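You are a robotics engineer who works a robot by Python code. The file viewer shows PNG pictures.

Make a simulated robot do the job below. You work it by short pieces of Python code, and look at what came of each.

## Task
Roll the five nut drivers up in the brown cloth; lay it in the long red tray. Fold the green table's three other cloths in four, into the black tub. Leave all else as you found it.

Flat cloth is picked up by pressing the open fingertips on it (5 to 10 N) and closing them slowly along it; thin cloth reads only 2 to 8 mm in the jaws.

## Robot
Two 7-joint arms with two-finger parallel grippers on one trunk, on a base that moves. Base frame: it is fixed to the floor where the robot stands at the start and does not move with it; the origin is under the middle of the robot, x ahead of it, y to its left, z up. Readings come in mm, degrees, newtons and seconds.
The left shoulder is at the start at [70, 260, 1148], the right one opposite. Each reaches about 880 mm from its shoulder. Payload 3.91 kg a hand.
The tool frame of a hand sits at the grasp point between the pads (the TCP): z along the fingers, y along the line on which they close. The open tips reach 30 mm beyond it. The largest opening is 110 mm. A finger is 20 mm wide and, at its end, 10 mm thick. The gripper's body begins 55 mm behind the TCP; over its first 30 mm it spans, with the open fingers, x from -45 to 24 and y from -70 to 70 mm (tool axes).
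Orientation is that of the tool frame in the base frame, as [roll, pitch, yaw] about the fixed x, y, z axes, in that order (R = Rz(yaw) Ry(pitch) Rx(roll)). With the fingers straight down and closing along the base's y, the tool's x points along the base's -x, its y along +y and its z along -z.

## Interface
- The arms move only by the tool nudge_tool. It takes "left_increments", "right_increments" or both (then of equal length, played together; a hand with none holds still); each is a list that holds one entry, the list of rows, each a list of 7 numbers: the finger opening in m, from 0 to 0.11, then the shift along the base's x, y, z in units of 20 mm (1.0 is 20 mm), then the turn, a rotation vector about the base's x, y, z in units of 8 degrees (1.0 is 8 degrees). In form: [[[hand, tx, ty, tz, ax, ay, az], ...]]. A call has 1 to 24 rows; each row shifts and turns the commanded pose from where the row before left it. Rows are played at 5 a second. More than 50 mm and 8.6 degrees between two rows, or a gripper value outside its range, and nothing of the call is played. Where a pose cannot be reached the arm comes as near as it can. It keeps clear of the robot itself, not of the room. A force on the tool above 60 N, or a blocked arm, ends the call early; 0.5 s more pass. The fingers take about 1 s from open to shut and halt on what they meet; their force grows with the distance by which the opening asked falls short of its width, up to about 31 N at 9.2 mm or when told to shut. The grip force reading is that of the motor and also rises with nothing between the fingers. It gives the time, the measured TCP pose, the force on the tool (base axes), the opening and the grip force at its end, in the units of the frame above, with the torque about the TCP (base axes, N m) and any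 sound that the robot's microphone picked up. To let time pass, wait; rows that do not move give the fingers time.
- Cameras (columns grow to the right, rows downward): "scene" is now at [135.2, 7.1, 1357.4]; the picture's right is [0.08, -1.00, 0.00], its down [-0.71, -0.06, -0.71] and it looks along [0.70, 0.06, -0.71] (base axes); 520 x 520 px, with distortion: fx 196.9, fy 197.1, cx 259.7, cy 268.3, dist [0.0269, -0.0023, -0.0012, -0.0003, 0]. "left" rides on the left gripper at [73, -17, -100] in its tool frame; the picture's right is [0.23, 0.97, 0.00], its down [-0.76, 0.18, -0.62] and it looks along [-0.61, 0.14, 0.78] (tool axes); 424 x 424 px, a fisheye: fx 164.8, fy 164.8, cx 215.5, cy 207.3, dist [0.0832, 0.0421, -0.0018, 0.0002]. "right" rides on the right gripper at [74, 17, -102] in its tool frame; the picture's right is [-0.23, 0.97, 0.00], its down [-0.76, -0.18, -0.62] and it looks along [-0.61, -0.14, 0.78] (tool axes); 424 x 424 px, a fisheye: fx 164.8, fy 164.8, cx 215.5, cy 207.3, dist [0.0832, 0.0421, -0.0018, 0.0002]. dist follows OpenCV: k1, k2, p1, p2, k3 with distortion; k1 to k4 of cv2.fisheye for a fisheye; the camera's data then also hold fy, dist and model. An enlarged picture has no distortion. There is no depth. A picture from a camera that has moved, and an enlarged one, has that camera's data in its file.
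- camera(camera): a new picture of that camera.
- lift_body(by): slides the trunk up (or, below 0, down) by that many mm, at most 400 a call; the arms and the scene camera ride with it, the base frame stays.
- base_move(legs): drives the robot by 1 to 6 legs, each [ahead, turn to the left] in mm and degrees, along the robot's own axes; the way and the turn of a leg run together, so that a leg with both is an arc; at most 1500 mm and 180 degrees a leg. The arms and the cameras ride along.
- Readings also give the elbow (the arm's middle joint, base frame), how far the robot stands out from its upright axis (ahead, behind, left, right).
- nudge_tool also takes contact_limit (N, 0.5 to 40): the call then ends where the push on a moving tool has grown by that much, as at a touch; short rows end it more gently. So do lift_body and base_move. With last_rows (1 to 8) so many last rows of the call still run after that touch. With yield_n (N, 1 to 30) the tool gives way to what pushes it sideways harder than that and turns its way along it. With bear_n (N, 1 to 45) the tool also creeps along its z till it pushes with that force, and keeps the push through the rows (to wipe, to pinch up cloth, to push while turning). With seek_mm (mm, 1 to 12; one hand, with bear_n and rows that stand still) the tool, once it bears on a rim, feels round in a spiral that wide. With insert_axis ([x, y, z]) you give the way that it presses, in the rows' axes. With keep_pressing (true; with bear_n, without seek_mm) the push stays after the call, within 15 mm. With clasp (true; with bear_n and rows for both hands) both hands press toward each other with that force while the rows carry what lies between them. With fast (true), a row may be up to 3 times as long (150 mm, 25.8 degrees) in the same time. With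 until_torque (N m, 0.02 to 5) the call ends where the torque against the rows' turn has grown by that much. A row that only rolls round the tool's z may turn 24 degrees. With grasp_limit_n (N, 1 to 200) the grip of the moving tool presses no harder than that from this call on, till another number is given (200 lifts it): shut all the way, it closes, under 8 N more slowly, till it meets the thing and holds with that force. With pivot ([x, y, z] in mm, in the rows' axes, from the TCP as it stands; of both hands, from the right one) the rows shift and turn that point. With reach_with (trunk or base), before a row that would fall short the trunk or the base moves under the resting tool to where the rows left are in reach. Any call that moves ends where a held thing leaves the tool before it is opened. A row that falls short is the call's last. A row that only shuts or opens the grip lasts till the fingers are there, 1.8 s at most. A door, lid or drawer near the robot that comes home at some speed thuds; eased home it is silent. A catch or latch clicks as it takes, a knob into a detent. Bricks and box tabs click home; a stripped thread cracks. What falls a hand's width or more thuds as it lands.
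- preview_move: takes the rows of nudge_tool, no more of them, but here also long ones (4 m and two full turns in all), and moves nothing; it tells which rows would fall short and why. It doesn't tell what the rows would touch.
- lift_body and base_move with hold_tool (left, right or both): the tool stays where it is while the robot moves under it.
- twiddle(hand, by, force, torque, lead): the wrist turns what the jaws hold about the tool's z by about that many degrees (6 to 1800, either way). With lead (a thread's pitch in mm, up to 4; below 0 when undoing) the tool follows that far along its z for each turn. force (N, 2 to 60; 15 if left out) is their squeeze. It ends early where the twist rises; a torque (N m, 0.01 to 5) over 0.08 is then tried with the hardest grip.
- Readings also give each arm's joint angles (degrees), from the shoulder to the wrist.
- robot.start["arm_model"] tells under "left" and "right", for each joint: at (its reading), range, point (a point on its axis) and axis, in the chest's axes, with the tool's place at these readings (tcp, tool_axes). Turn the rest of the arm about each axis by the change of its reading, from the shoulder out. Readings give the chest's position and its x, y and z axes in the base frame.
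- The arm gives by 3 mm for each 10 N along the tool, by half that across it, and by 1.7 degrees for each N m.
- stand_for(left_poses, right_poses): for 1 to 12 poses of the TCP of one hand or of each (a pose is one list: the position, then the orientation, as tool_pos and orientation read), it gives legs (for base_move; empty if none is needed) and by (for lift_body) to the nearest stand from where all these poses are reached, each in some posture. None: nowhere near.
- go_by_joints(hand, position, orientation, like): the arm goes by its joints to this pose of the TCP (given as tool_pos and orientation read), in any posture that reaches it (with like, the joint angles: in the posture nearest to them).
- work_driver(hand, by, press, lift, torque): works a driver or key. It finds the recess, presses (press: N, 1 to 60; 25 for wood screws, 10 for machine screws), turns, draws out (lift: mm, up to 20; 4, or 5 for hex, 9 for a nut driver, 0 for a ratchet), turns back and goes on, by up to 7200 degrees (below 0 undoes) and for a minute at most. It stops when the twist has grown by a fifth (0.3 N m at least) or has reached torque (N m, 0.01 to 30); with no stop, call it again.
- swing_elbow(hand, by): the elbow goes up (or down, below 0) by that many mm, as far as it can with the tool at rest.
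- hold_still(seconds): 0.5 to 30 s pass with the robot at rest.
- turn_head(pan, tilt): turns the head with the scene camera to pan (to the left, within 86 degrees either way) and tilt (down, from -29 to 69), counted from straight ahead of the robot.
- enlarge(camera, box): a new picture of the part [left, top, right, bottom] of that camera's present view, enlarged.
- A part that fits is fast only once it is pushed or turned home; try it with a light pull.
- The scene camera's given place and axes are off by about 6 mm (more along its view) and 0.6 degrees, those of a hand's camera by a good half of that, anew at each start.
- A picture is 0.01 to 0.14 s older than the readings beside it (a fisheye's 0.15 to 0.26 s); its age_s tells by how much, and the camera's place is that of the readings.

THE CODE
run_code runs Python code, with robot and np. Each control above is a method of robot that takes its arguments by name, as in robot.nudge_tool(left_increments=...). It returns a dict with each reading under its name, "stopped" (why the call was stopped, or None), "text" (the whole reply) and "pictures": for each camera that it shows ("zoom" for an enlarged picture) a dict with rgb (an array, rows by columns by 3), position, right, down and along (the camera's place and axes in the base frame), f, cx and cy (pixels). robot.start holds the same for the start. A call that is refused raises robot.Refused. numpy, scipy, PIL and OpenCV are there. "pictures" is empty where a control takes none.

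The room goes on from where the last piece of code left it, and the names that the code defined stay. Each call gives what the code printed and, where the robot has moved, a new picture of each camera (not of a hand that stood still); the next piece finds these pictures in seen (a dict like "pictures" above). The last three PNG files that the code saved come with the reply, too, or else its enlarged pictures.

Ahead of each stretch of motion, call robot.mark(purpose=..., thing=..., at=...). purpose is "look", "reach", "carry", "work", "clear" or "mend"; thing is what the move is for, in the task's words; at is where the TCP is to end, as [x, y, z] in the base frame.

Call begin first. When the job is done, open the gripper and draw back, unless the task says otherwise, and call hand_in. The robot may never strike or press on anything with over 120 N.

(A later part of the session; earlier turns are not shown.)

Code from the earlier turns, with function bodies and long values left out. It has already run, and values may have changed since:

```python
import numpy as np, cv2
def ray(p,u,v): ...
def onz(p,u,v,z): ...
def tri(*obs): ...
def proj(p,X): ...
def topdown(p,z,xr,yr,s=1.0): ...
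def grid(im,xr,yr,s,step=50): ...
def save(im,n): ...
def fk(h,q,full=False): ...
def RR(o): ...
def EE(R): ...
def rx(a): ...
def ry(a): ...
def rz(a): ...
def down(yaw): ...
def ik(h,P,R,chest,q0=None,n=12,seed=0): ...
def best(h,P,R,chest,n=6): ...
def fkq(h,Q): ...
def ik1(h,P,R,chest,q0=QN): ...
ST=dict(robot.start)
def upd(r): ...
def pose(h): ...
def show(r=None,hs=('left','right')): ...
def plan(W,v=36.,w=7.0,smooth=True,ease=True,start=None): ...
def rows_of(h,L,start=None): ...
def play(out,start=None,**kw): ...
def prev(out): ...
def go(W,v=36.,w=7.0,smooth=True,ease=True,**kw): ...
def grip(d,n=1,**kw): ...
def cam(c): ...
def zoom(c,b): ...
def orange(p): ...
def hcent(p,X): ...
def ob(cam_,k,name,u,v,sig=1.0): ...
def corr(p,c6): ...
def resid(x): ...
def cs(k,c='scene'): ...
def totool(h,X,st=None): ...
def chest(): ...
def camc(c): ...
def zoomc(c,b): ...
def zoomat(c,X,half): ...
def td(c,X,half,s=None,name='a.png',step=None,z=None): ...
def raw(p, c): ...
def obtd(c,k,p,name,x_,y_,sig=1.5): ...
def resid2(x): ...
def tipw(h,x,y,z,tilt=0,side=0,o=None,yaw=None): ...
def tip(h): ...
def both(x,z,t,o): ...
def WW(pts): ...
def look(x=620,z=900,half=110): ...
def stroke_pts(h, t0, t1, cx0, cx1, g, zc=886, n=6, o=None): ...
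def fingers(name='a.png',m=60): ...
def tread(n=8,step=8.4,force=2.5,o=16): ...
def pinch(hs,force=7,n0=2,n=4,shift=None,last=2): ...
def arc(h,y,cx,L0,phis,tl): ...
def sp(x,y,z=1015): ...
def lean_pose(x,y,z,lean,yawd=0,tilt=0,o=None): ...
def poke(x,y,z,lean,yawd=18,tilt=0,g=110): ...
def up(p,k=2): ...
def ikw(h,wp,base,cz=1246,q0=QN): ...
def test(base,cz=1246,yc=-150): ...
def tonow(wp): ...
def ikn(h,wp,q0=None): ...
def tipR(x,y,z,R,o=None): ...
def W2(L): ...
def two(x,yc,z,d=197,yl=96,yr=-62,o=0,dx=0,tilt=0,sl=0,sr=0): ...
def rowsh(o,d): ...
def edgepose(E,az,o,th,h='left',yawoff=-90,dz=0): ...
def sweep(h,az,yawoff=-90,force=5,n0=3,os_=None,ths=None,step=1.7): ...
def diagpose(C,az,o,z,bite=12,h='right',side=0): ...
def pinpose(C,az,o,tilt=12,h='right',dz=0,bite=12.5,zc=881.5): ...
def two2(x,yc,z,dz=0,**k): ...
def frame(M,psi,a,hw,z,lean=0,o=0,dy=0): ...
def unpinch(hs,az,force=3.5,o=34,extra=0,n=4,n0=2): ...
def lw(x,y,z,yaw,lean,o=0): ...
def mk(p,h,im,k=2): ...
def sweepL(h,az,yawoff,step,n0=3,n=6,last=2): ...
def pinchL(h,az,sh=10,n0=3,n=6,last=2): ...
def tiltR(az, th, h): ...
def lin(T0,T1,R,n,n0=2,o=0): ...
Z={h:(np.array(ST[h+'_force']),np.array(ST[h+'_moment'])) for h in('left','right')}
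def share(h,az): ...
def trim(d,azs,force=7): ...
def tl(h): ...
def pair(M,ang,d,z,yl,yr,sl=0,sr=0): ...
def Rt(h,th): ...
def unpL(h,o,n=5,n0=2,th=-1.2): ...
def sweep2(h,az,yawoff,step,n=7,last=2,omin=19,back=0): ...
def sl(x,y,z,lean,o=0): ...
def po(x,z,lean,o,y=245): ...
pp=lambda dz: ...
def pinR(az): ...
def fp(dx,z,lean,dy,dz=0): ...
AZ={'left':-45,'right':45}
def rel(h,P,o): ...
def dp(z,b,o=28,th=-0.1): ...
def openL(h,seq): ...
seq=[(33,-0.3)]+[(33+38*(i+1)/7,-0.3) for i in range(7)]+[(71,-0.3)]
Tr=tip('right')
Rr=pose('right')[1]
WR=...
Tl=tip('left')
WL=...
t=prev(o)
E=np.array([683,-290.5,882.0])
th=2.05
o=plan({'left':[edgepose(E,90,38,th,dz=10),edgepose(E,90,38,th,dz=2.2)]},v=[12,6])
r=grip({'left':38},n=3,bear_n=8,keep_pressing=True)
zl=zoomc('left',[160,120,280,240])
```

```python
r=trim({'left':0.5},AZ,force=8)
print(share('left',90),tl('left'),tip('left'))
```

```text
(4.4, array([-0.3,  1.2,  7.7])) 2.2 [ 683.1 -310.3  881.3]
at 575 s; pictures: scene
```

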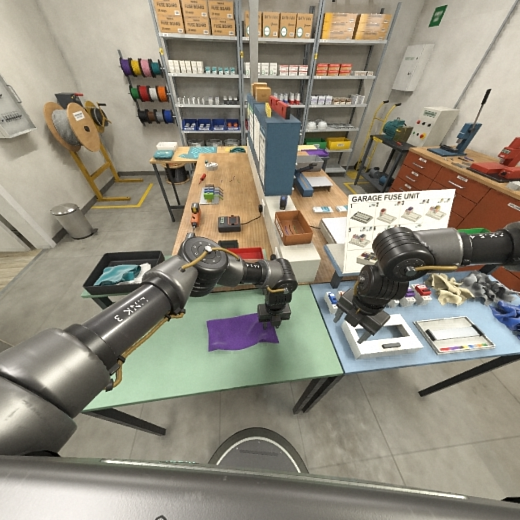

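```python
r=play({'left':sweep2('left',90,-90,1.5,n=6,back=4,last=1)},bear_n=8); show(r,['left']); print(tip('left'))
zl=zoomc('left',[160,120,280,240]); save(up(zl,2),'a.png')
zs=zoomat('scene',[670,-290,886],70); save(up(zs,2),'b.png')
td('scene',[690,-198,884],150,name='c.png',step=20)
```

```text
left pos [683.1, -300.0, 912.2] ori [-176.4, -0.5, -0.1] F [0.1, -1.3, 8.0] gap 2.9 grip 14.9 q [78, -10, -119, 61, -64, 2, -3]
  | left joints allow a turn about the tool's z of: [180.0, -190.0]
[ 683.4 -298.1  882.3]
at 581 s; pictures: scene, left, a.png, b.png, c.png
```

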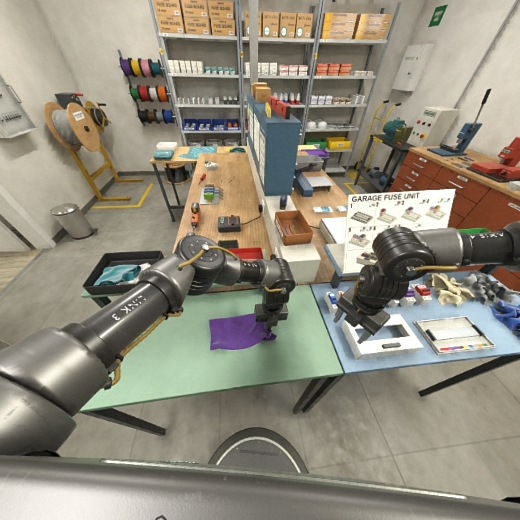

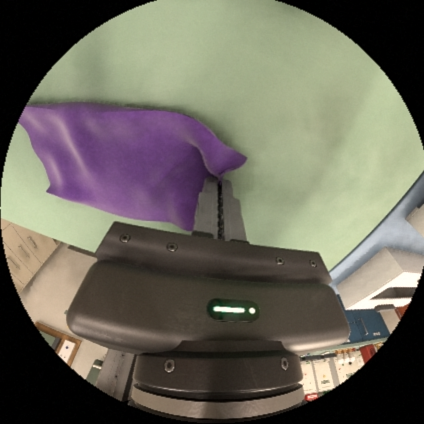

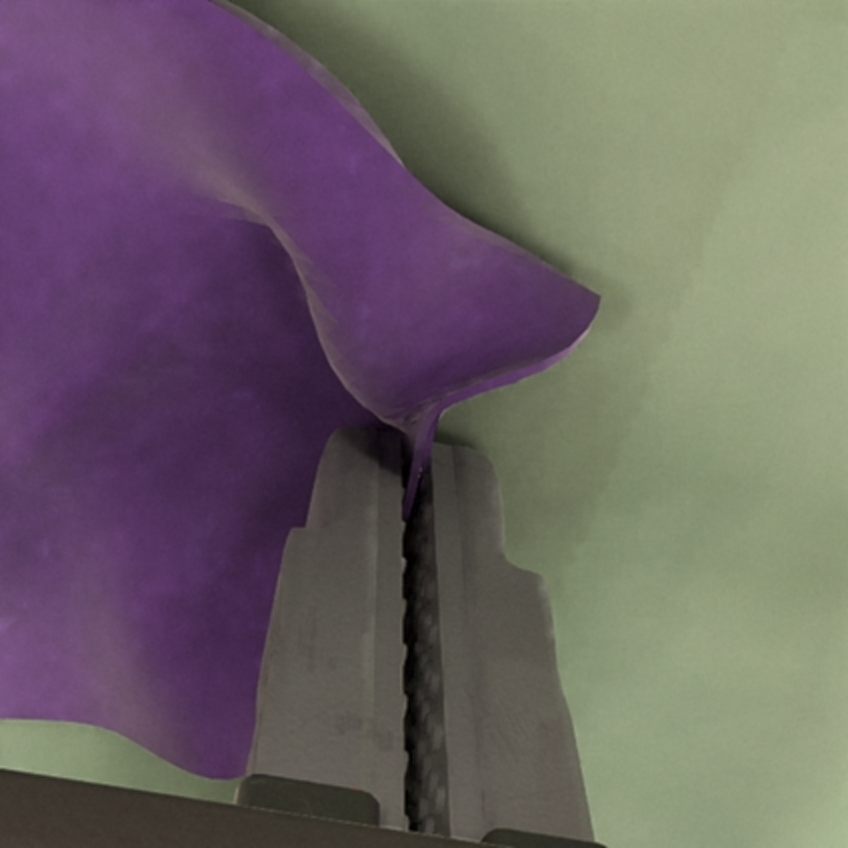

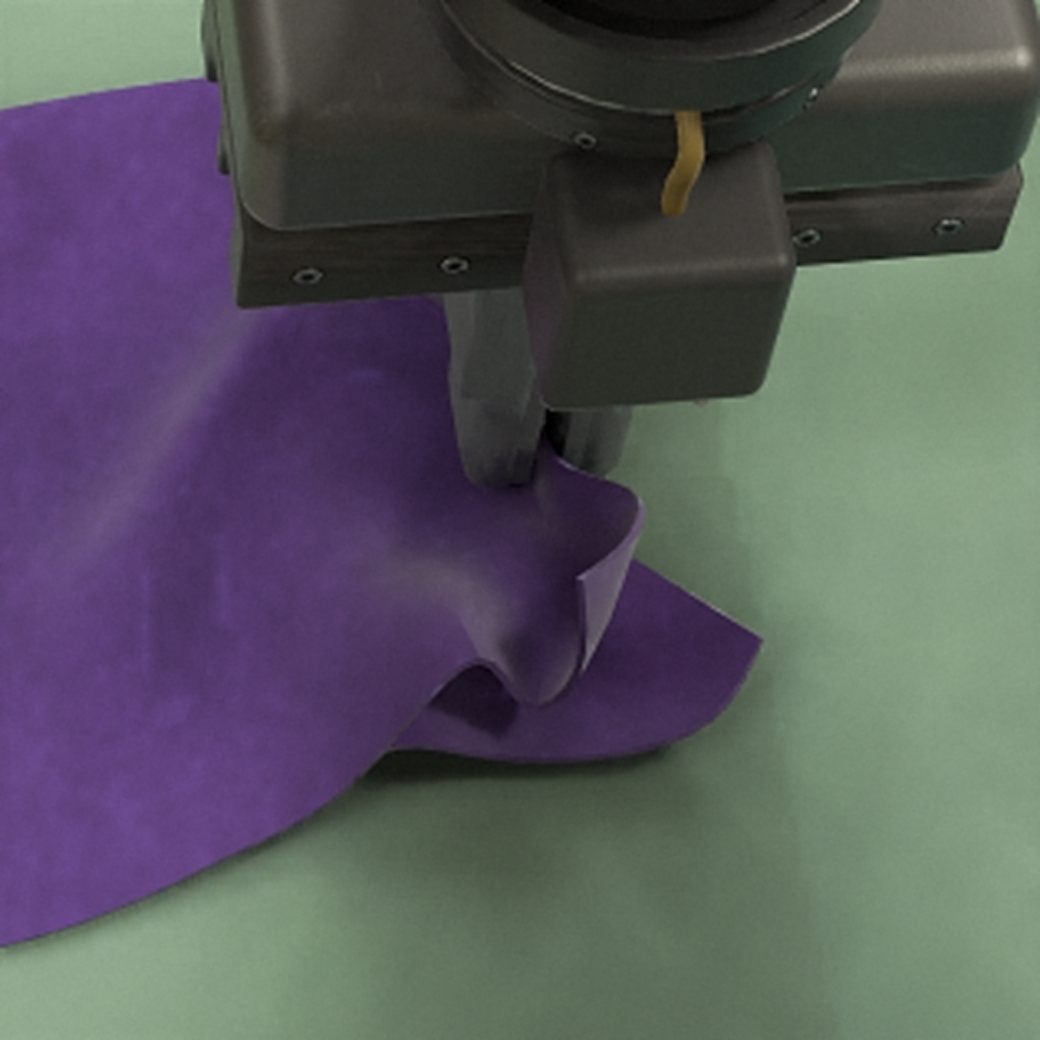

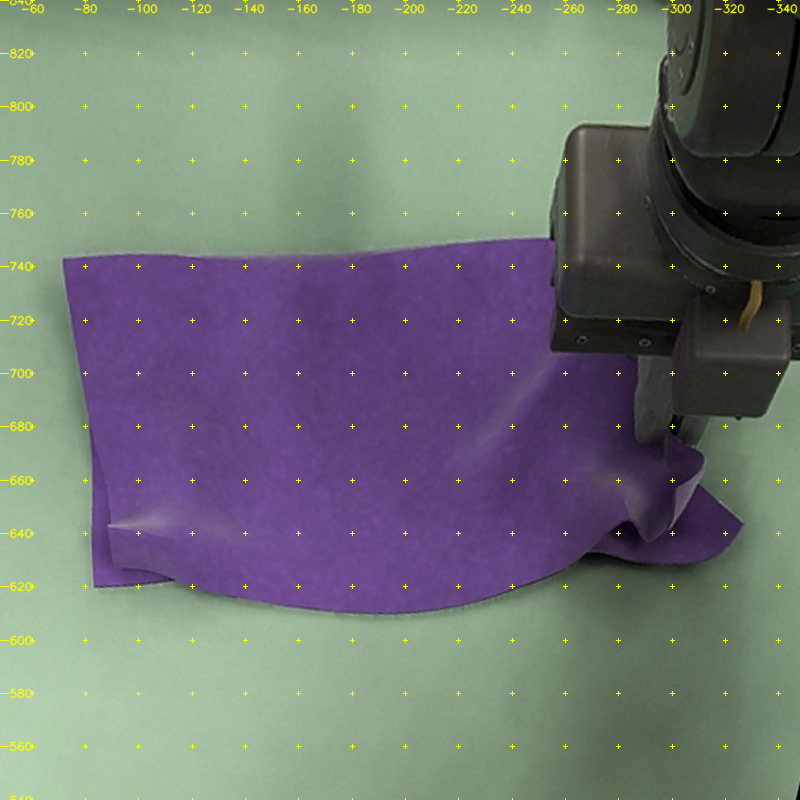

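```python
pts=[(683,-292,910,0),(683,-254,951,9),(682,-204,966,19),(682,-161,954,29),(681,-133,930,38),(681,-122,914,48)]
o=plan({'left':[sl(x,y,z,a) for x,y,z,a in pts]},v=20,w=6); print(len(o['left']),prev(o))
robot.mark(purpose='work',thing='purple cloth',at=[681,-100,934])
r=play(o); show(r,['left']); print(tip('left'))
td('scene',[685,-160,884],110,name='b.png',step=20)
zl=zoomc('left',[140,100,300,260]); save(up(zl,2),'a.png')
```

```text
15 every row is in reach
  left pos [681.5, -99.0, 930.4] ori [131.7, 0.3, -0.2] F [-1.0, -0.2, 0.6] gap 2.9 grip 14.3 q [63, 49, -107, 98, -15, 8, -38]
  | left joints allow a turn about the tool's z of: [140.0, -220.0]
[ 681.3 -121.4  910.4]
at 585 s; pictures: scene, left, b.png, a.png
```

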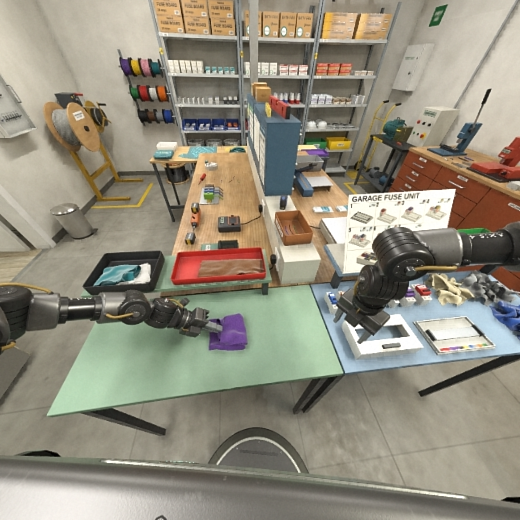

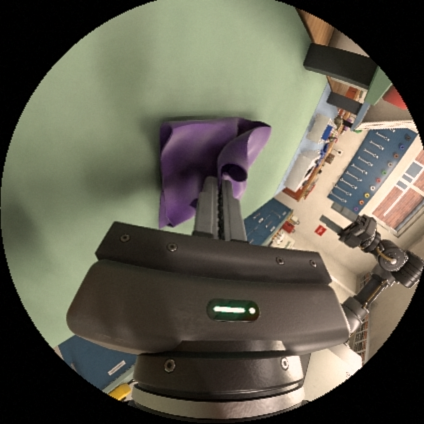

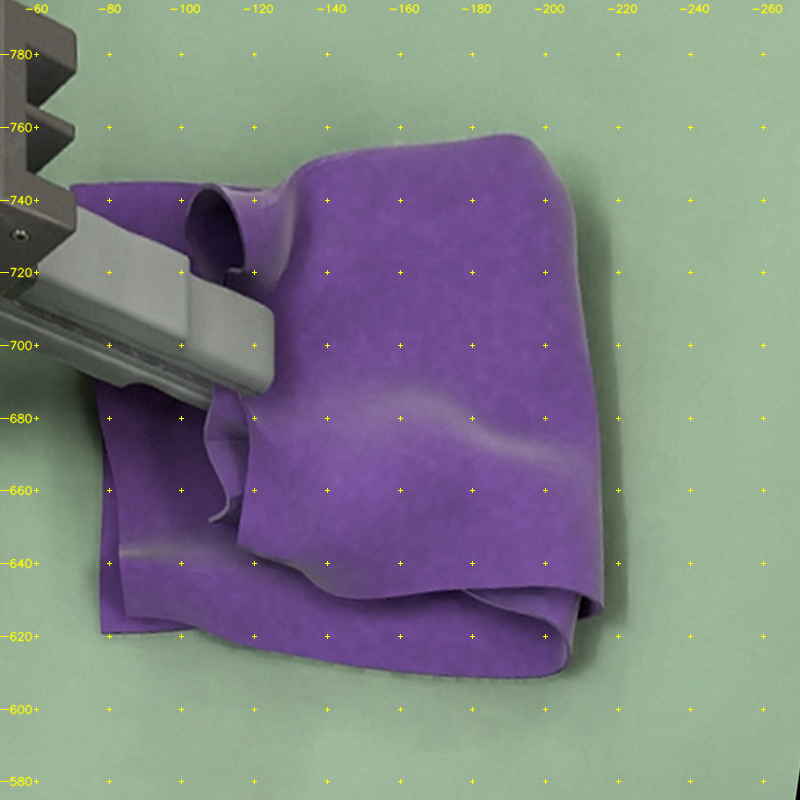

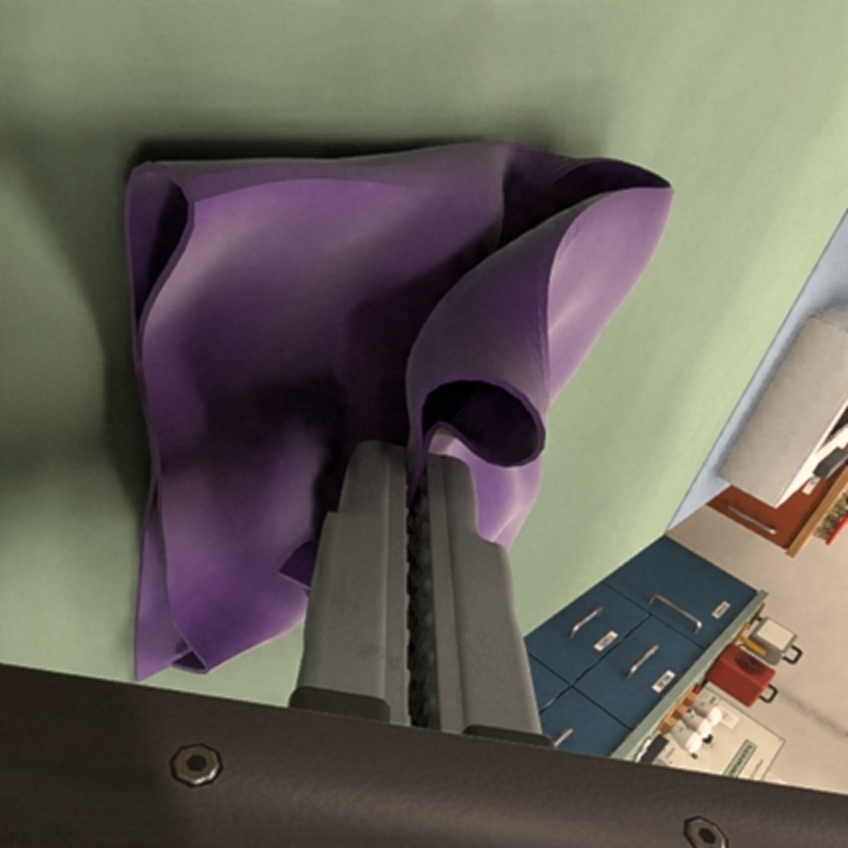

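```python
W=[sl(680,-104,911,52,0),sl(679,-94,904,57,0)]
o=plan({'left':W},v=[10,7],w=4); r=play(o); show(r,['left']); print(tip('left'))
td('scene',[685,-160,884],110,name='b.png',step=20)
zl=zoomc('left',[140,100,300,260]); save(up(zl,2),'a.png')
```

```text
left pos [678.4, -68.8, 920.8] ori [123.3, -0.3, 0.0] F [-1.1, -0.2, 0.5] gap 2.9 grip 14.9 q [57, 52, -106, 93, -7, 19, -44]
  | left joints allow a turn about the tool's z of: [140.0, -230.0]
[678.5 -93.9 904.3]
at 591 s; pictures: scene, left, b.png, a.png
```

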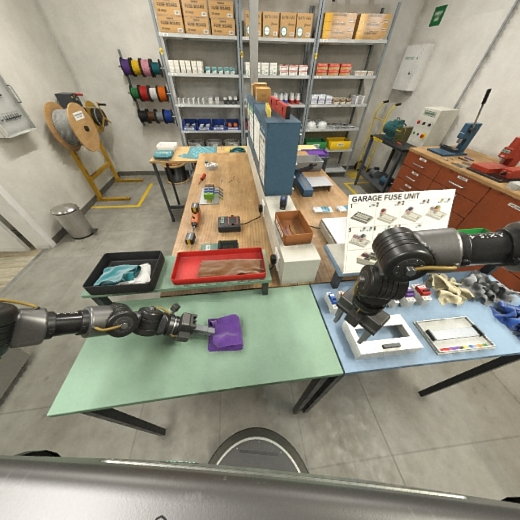

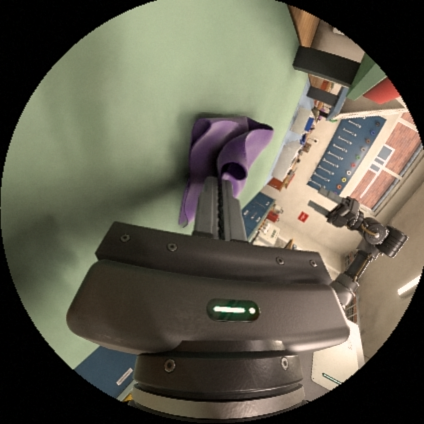

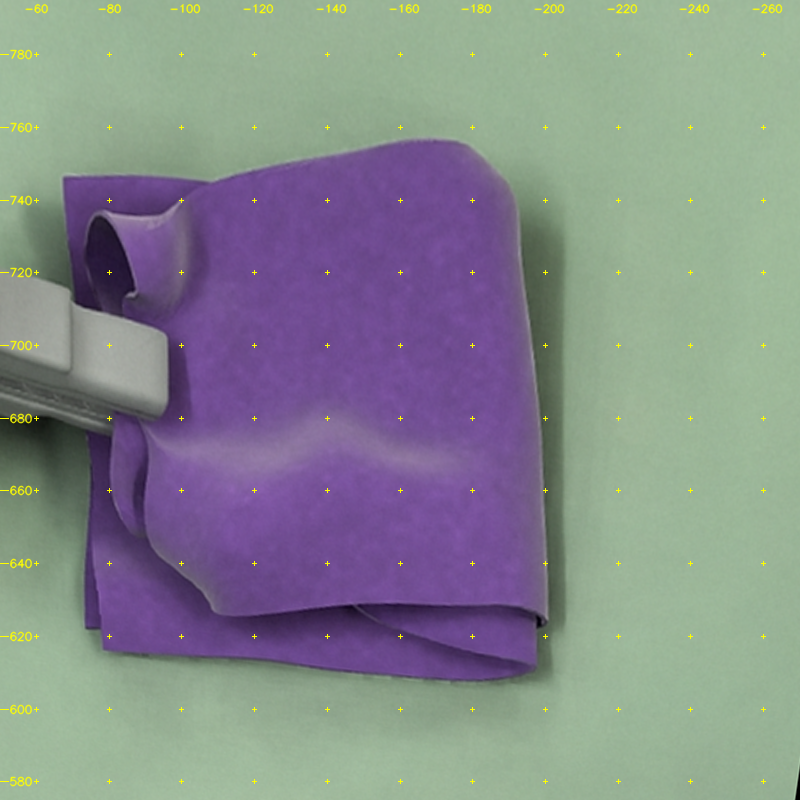

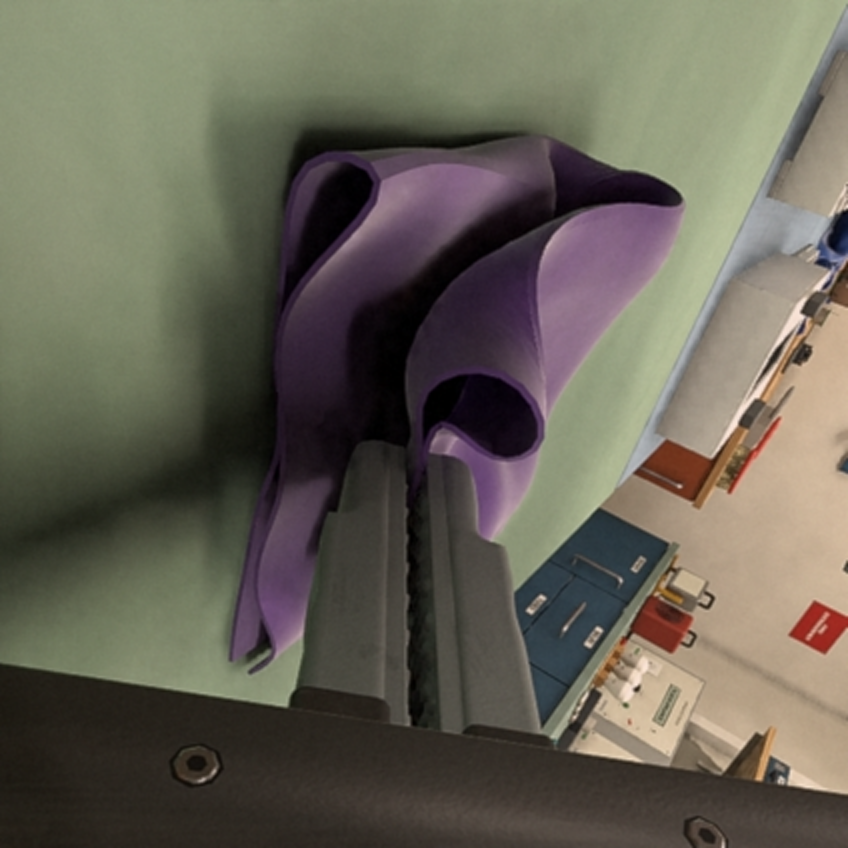

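```python
zs=zoomat('scene',[645,-105,892],42); save(up(zs,2),'a.png')
```

```text
at 595 s; pictures: a.png
```

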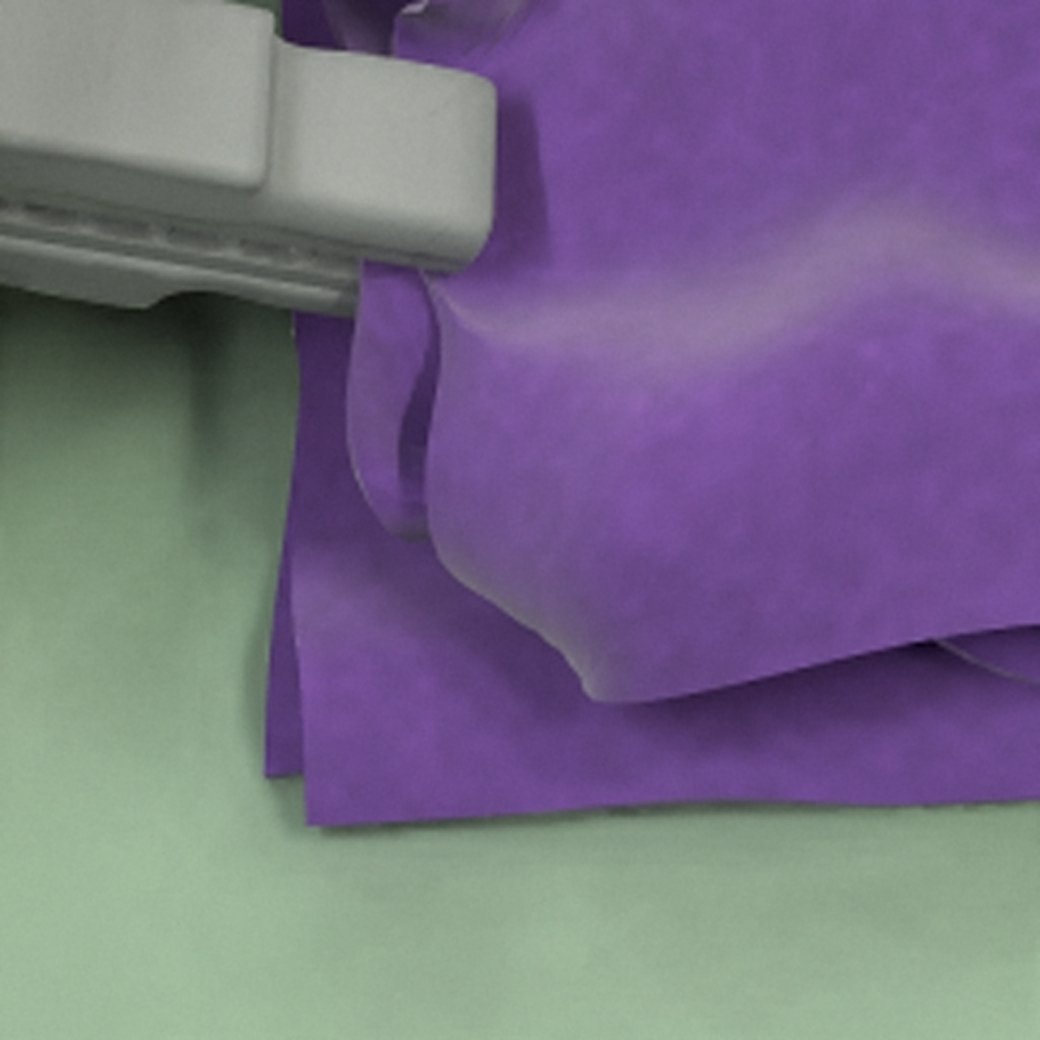

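```python
def slr(x,y,z,lean,roll,o=0): return tipR(x,y,z,rx(-lean)@down(0)@rz(-roll),o)
robot.mark(purpose='mend',thing='purple cloth',at=[676,-80,960])
o=plan({'left':[slr(677,-96,920,55,10),slr(675,-104,940,52,20)]},v=[12,12],w=5); t=prev(o); print(t)
r=play(o); show(r,['left']); print(tip('left'))
zs=zoomat('scene',[665,-125,900],75); save(up(zs,2),'a.png')
zl=zoomc('left',[140,100,300,260]); save(up(zl,2),'b.png')
```

```text
every row is in reach
  left pos [674.6, -80.3, 958.9] ori [129.5, 15.8, 12.4] F [-0.9, -0.4, 0.4] gap 2.9 grip 14.2 q [63, 54, -104, 102, -15, 11, -20]
  | left joints allow a turn about the tool's z of: [160.0, -200.0]
[ 674.5 -104.   940.5]
at 598 s; pictures: scene, left, a.png, b.png
```

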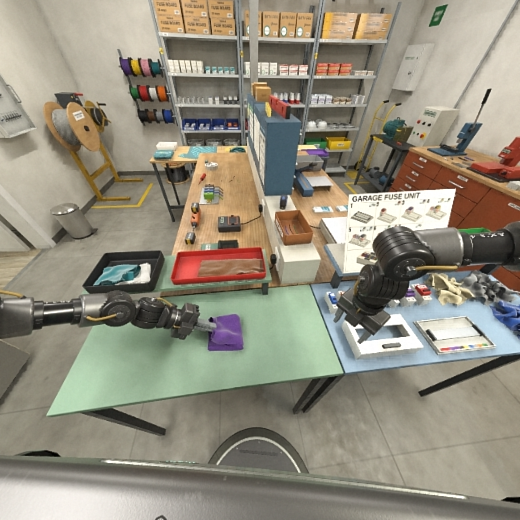

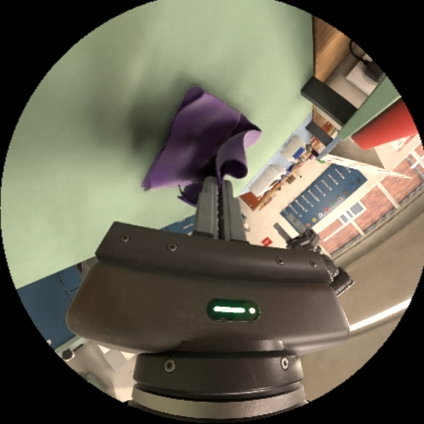

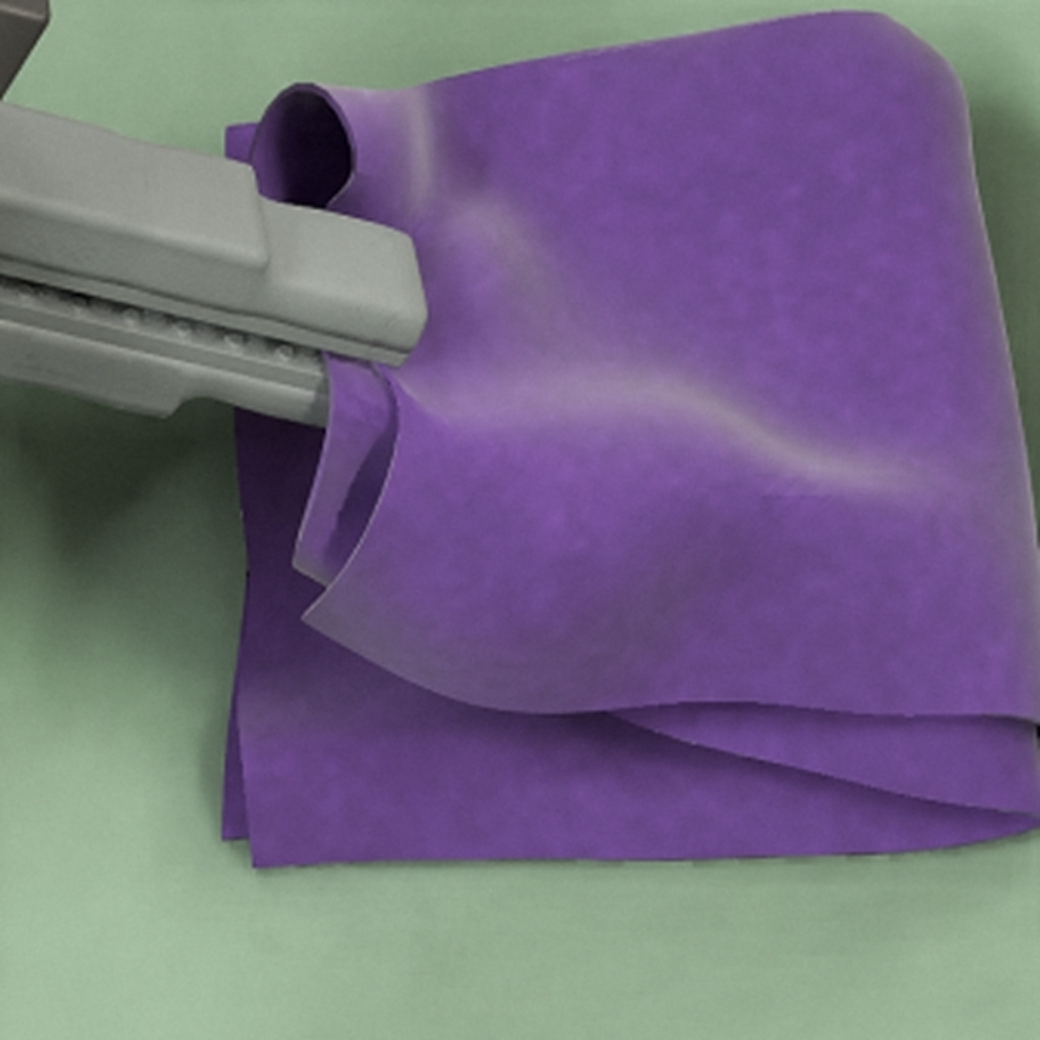

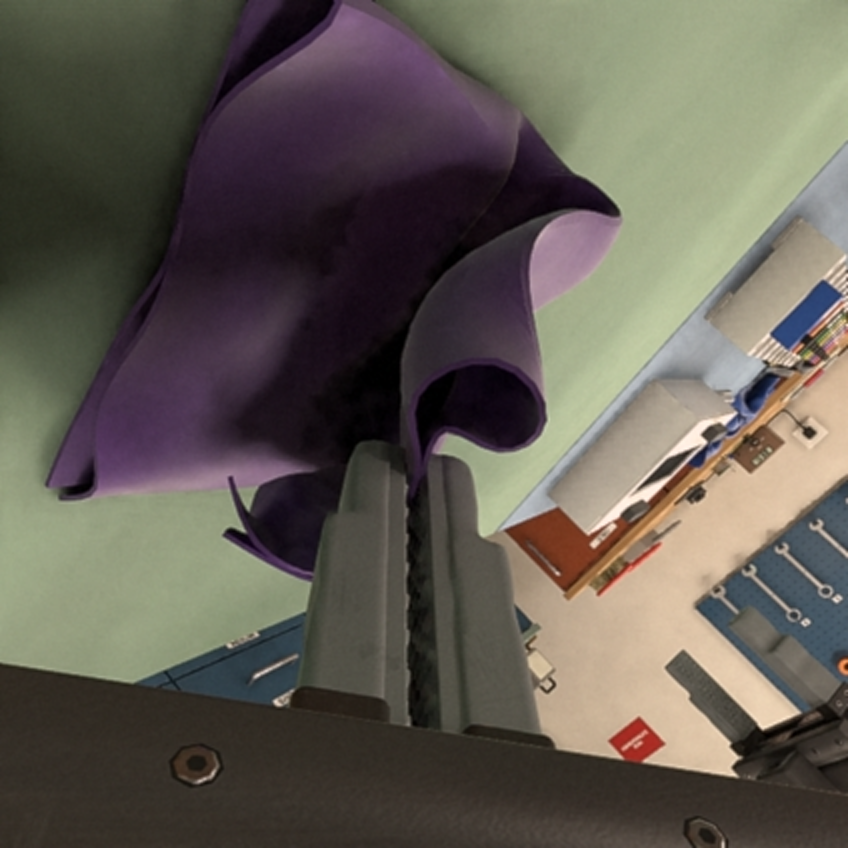

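```python
print('L4',tri((zs,302/2,618/2),(zl,222/2,535/2))); print('L3',tri((zs,293/2,568/2),(zl,230/2,477/2)))
print('L2',tri((zs,253/2,867/2),(zl,60/2,497/2))); print('L1',tri((zs,222/2,839/2),(zl,47/2,486/2)))
print(tip('left'))
```

```text
L4 (array([640.8, -89.9, 915.7]), [0.2, 0.2])
L3 (array([653. , -88.1, 910. ]), [1.2, 1.2])
L2 (array([619.4, -78. , 879.8]), [0.3, 0.3])
L1 (array([624.2, -73. , 880. ]), [0.1, 0.1])
[ 674.5 -104.   940.5]
at 598 s; pictures: none, as the robot has not moved
```

```python
robot.mark(purpose='work',thing='purple cloth',at=[677,-78,952])
W=[slr(677,-97,927,58,18,0),slr(677,-103,936,58,18,22),slr(677,-103,936,58,18,22)]
o=plan({'left':W},v=[8,4,4],w=5,smooth=False); o['left']+= [o['left'][-1]]; t=prev(o); print(len(o['left']),t)
r=play(o); show(r,['left']); print(tip('left'))
zs=zoomat('scene',[665,-125,900],75); save(up(zs,2),'a.png')
zl=zoomc('left',[140,100,300,260]); save(up(zl,2),'b.png')
```

```text
8 every row is in reach
  left pos [677.4, -77.8, 950.9] ori [123.5, 15.2, 10.0] F [-0.9, -0.4, 0.5] gap 21.8 grip 0.0 q [59, 54, -103, 98, -10, 17, -24]
  | left joints allow a turn about the tool's z of: [160.0, -210.0]
[ 677.5 -103.2  934.9]
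at 599 s; pictures: scene, left, a.png, b.png
```

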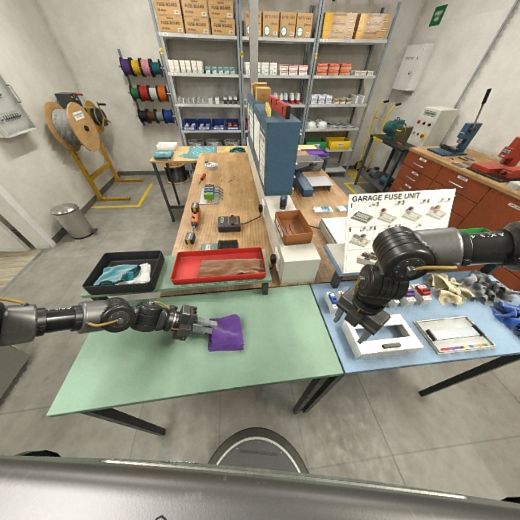

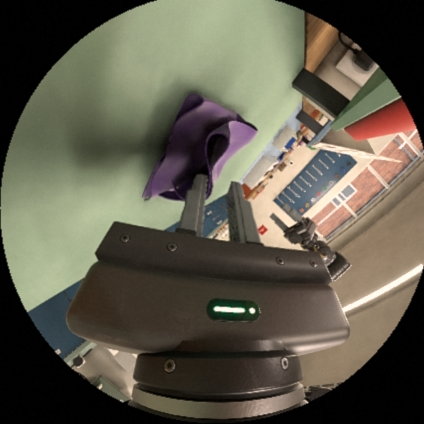

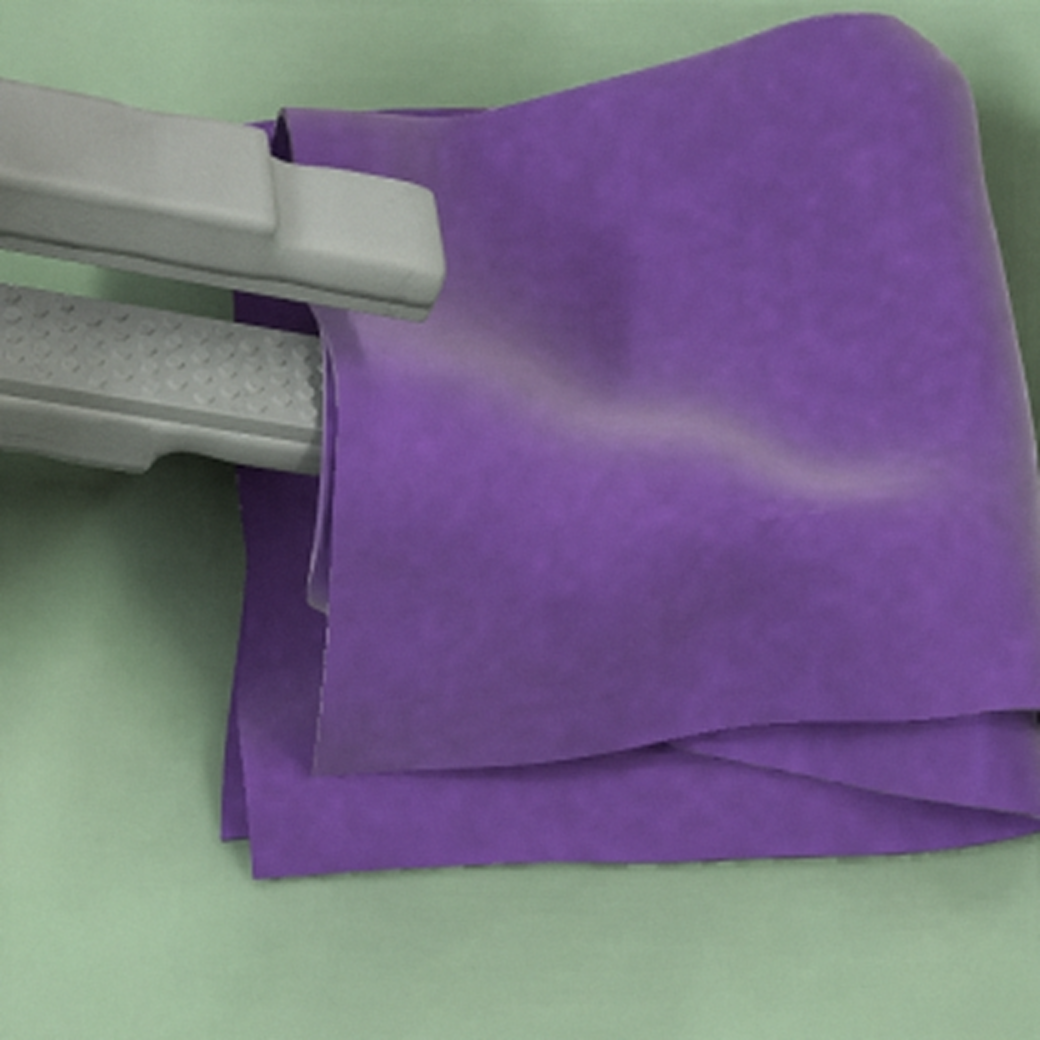

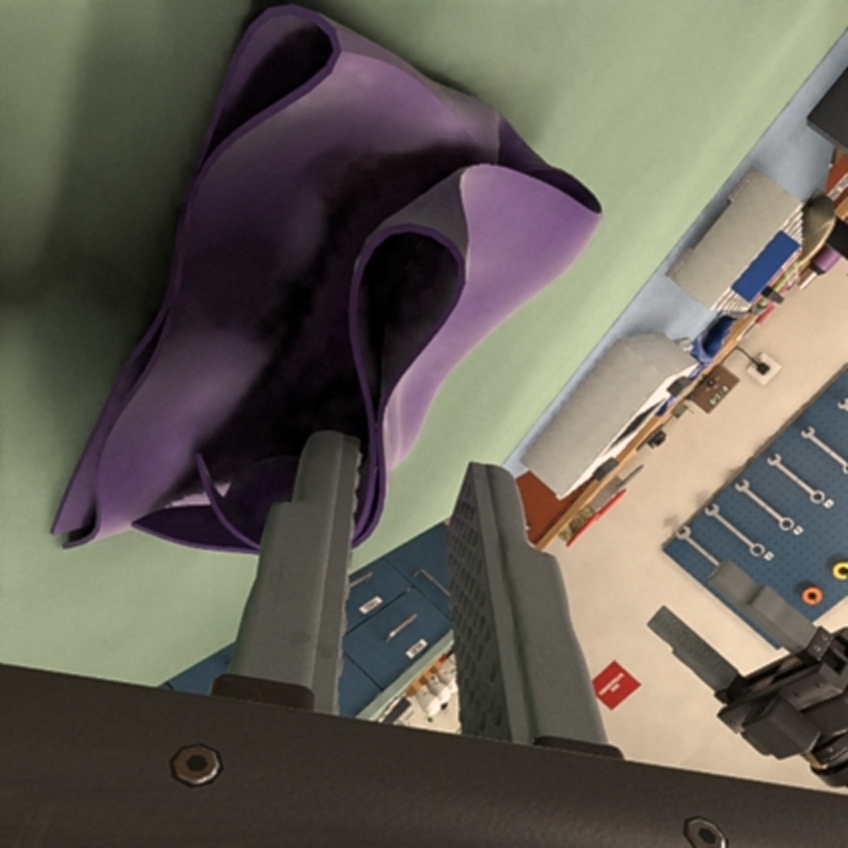

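```python
robot.mark(purpose='clear',thing='purple cloth',at=[625,-60,965])
W=[slr(660,-103,926,58,16,22),slr(632,-101,916,58,10,22),slr(606,-96,913,57,4,22),slr(598,-75,922,50,0,26),slr(630,-100,975,22,0,34)]
o=plan({'left':W},v=[9,10,10,14,24],w=7,smooth=False); t=prev(o); print(len(o['left']),t)
if t.startswith('every'):
    r=play(o); show(r,['left']); print(tip('left'))
    zs=zoomat('scene',[675,-135,890],80); save(up(zs,2),'a.png')
    zl=zoomat('left',[680,-135,890],80); save(up(zl,2),'b.png')
```

```text
15 every row is in reach
  left pos [630.2, -87.7, 1003.7] ori [157.7, -0.1, 0.3] F [-1.0, 0.1, 0.5] gap 33.8 grip 0.2 q [81, 45, -109, 121, -48, -15, -10]
  | left joints allow a turn about the tool's z of: [160.0, -180.0]
[630.3 -99.1 975.9]
at 603 s; pictures: scene, left, a.png, b.png
```

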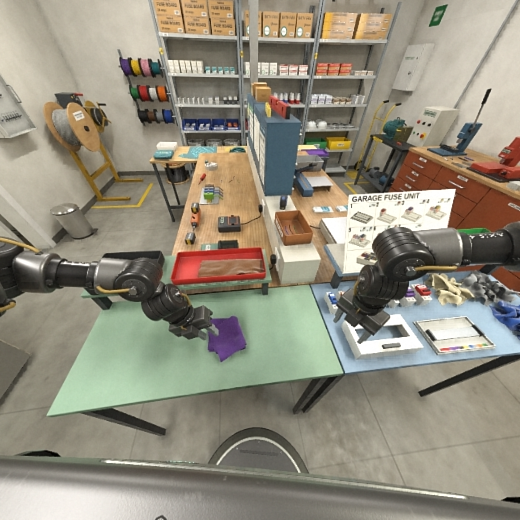

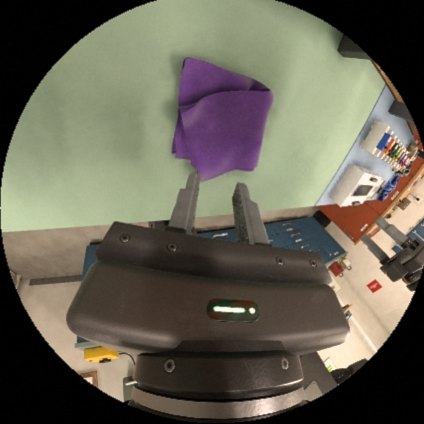

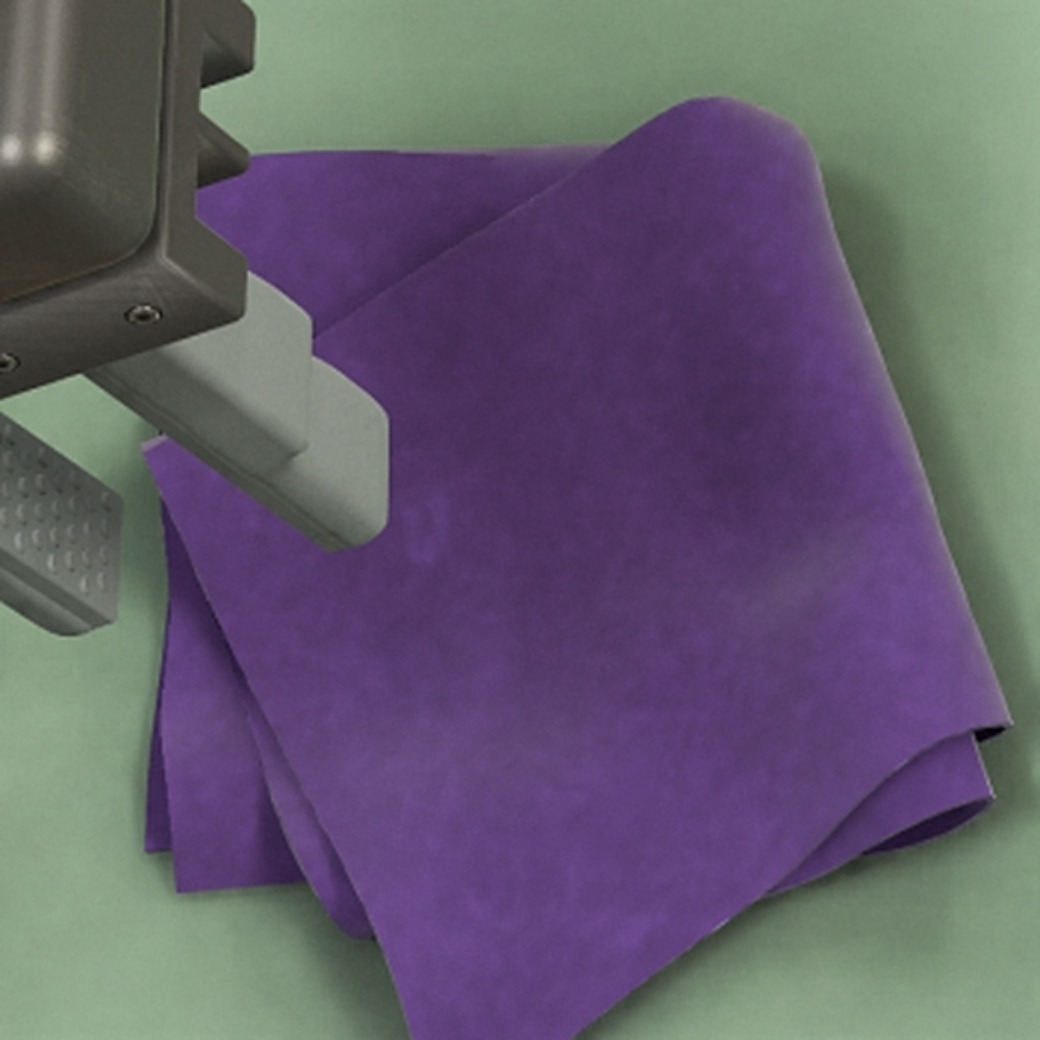

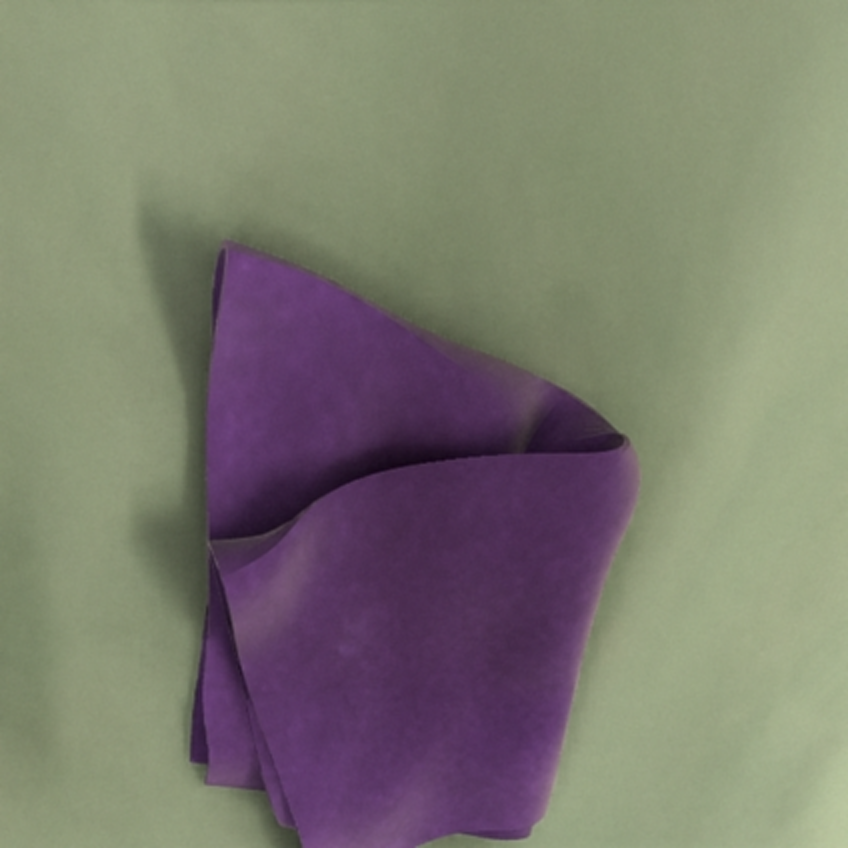

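```python
ps,_=td('scene',[660,-140,886],105,name='a.png',step=10)
pl,_=td('left',[660,-140,886],105,name='b.png',step=10)
print('top far-left',tri((zs,143/2,445/2),(zl,209/2,541/2)))
print('bottom far-left',onz(zl,228/2,241/2,890))
print('far spine kink',tri((zs,715/2,98/2),(zl,622/2,437/2)))
```

```text
top far-left (array([686.9, -71.1, 894.6]), [0.2, 0.2])
bottom far-left [739.7 -71.4 890. ]
far spine kink (array([ 731.8, -170.2,  911.2]), [0.1, 0.1])
at 603 s; pictures: a.png, b.png
```

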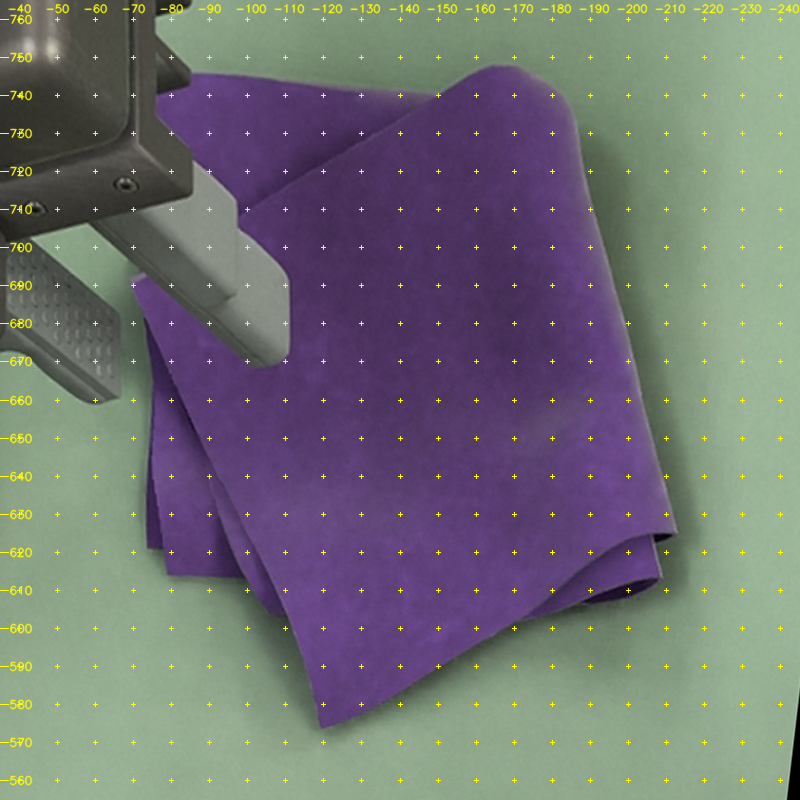

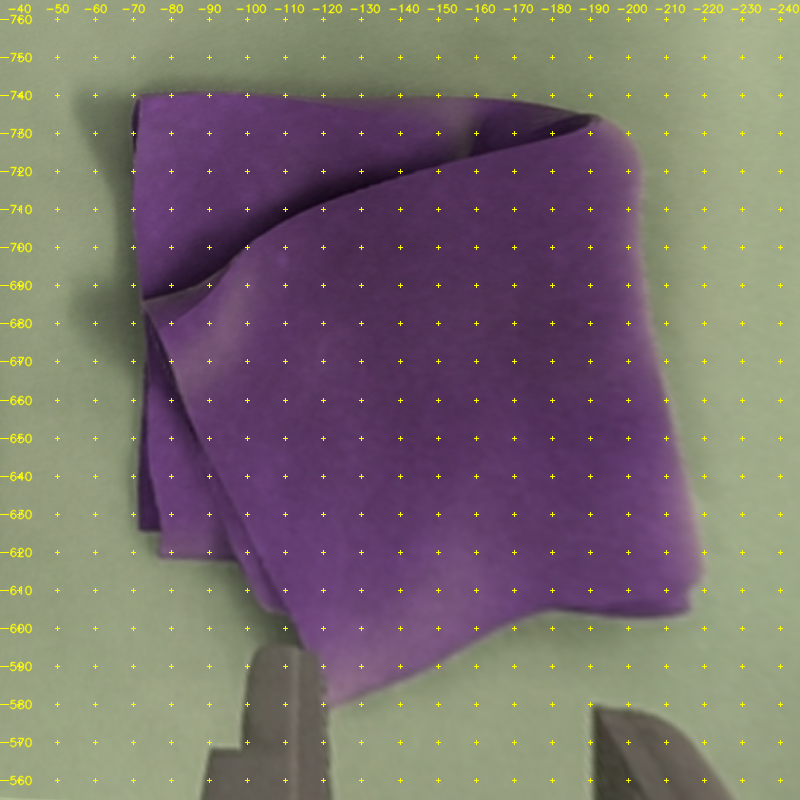

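```python
az=-153; AZ['left']=az; u=rz(az)@np.array([1.,0,0])
N=np.array([697.,-91.5])     # nose of the top half's far fold
def tp(z,o=34,th=-4):
    R=rz(az)@ry(-th)@down(-90); c=rz(az)@ry(-th)@np.array([1.,0,0]); E=np.array([N[0],N[1],z])+u*(o-4); return tipR(*(E-o/2*c),R,o)
print(np.degrees(np.arctan2(tp(890)[1][1,0],tp(890)[1][0,0])))
W=[(tp(945)[0]+[-10,0,0],rx(-8)@down(80),34),tp(915),tp(898),tp(886)]
o=plan({'left':W},v=[24,22,12,7],w=8); t=prev(o); print(len(o['left']),t)
robot.mark(purpose='mend',thing='purple cloth',at=[float(a) for a in W[-1][0]])
if t.startswith('every'):
    r=play(o); show(r,['left']); print(tip('left'))
    zl=zoomc('left',[160,120,280,240]); save(mk(zl,'left',up(zl,2)),'a.png')
    zs=zoomat('scene',[690,-110,890],70); save(up(zs,2),'b.png')
```

```text
117.00000000000003
20 every row is in reach
  left pos [684.0, -99.8, 917.2] ori [176.2, 0.1, 116.5] F [-0.7, -0.1, 1.0] gap 33.6 grip 0.1 q [74, 24, -107, 96, -68, -20, 109]
  | left joints allow a turn about the tool's z of: [290.0, -60.0]
[685.8 -99.  887.3]
at 607 s; pictures: scene, left, a.png, b.png
```

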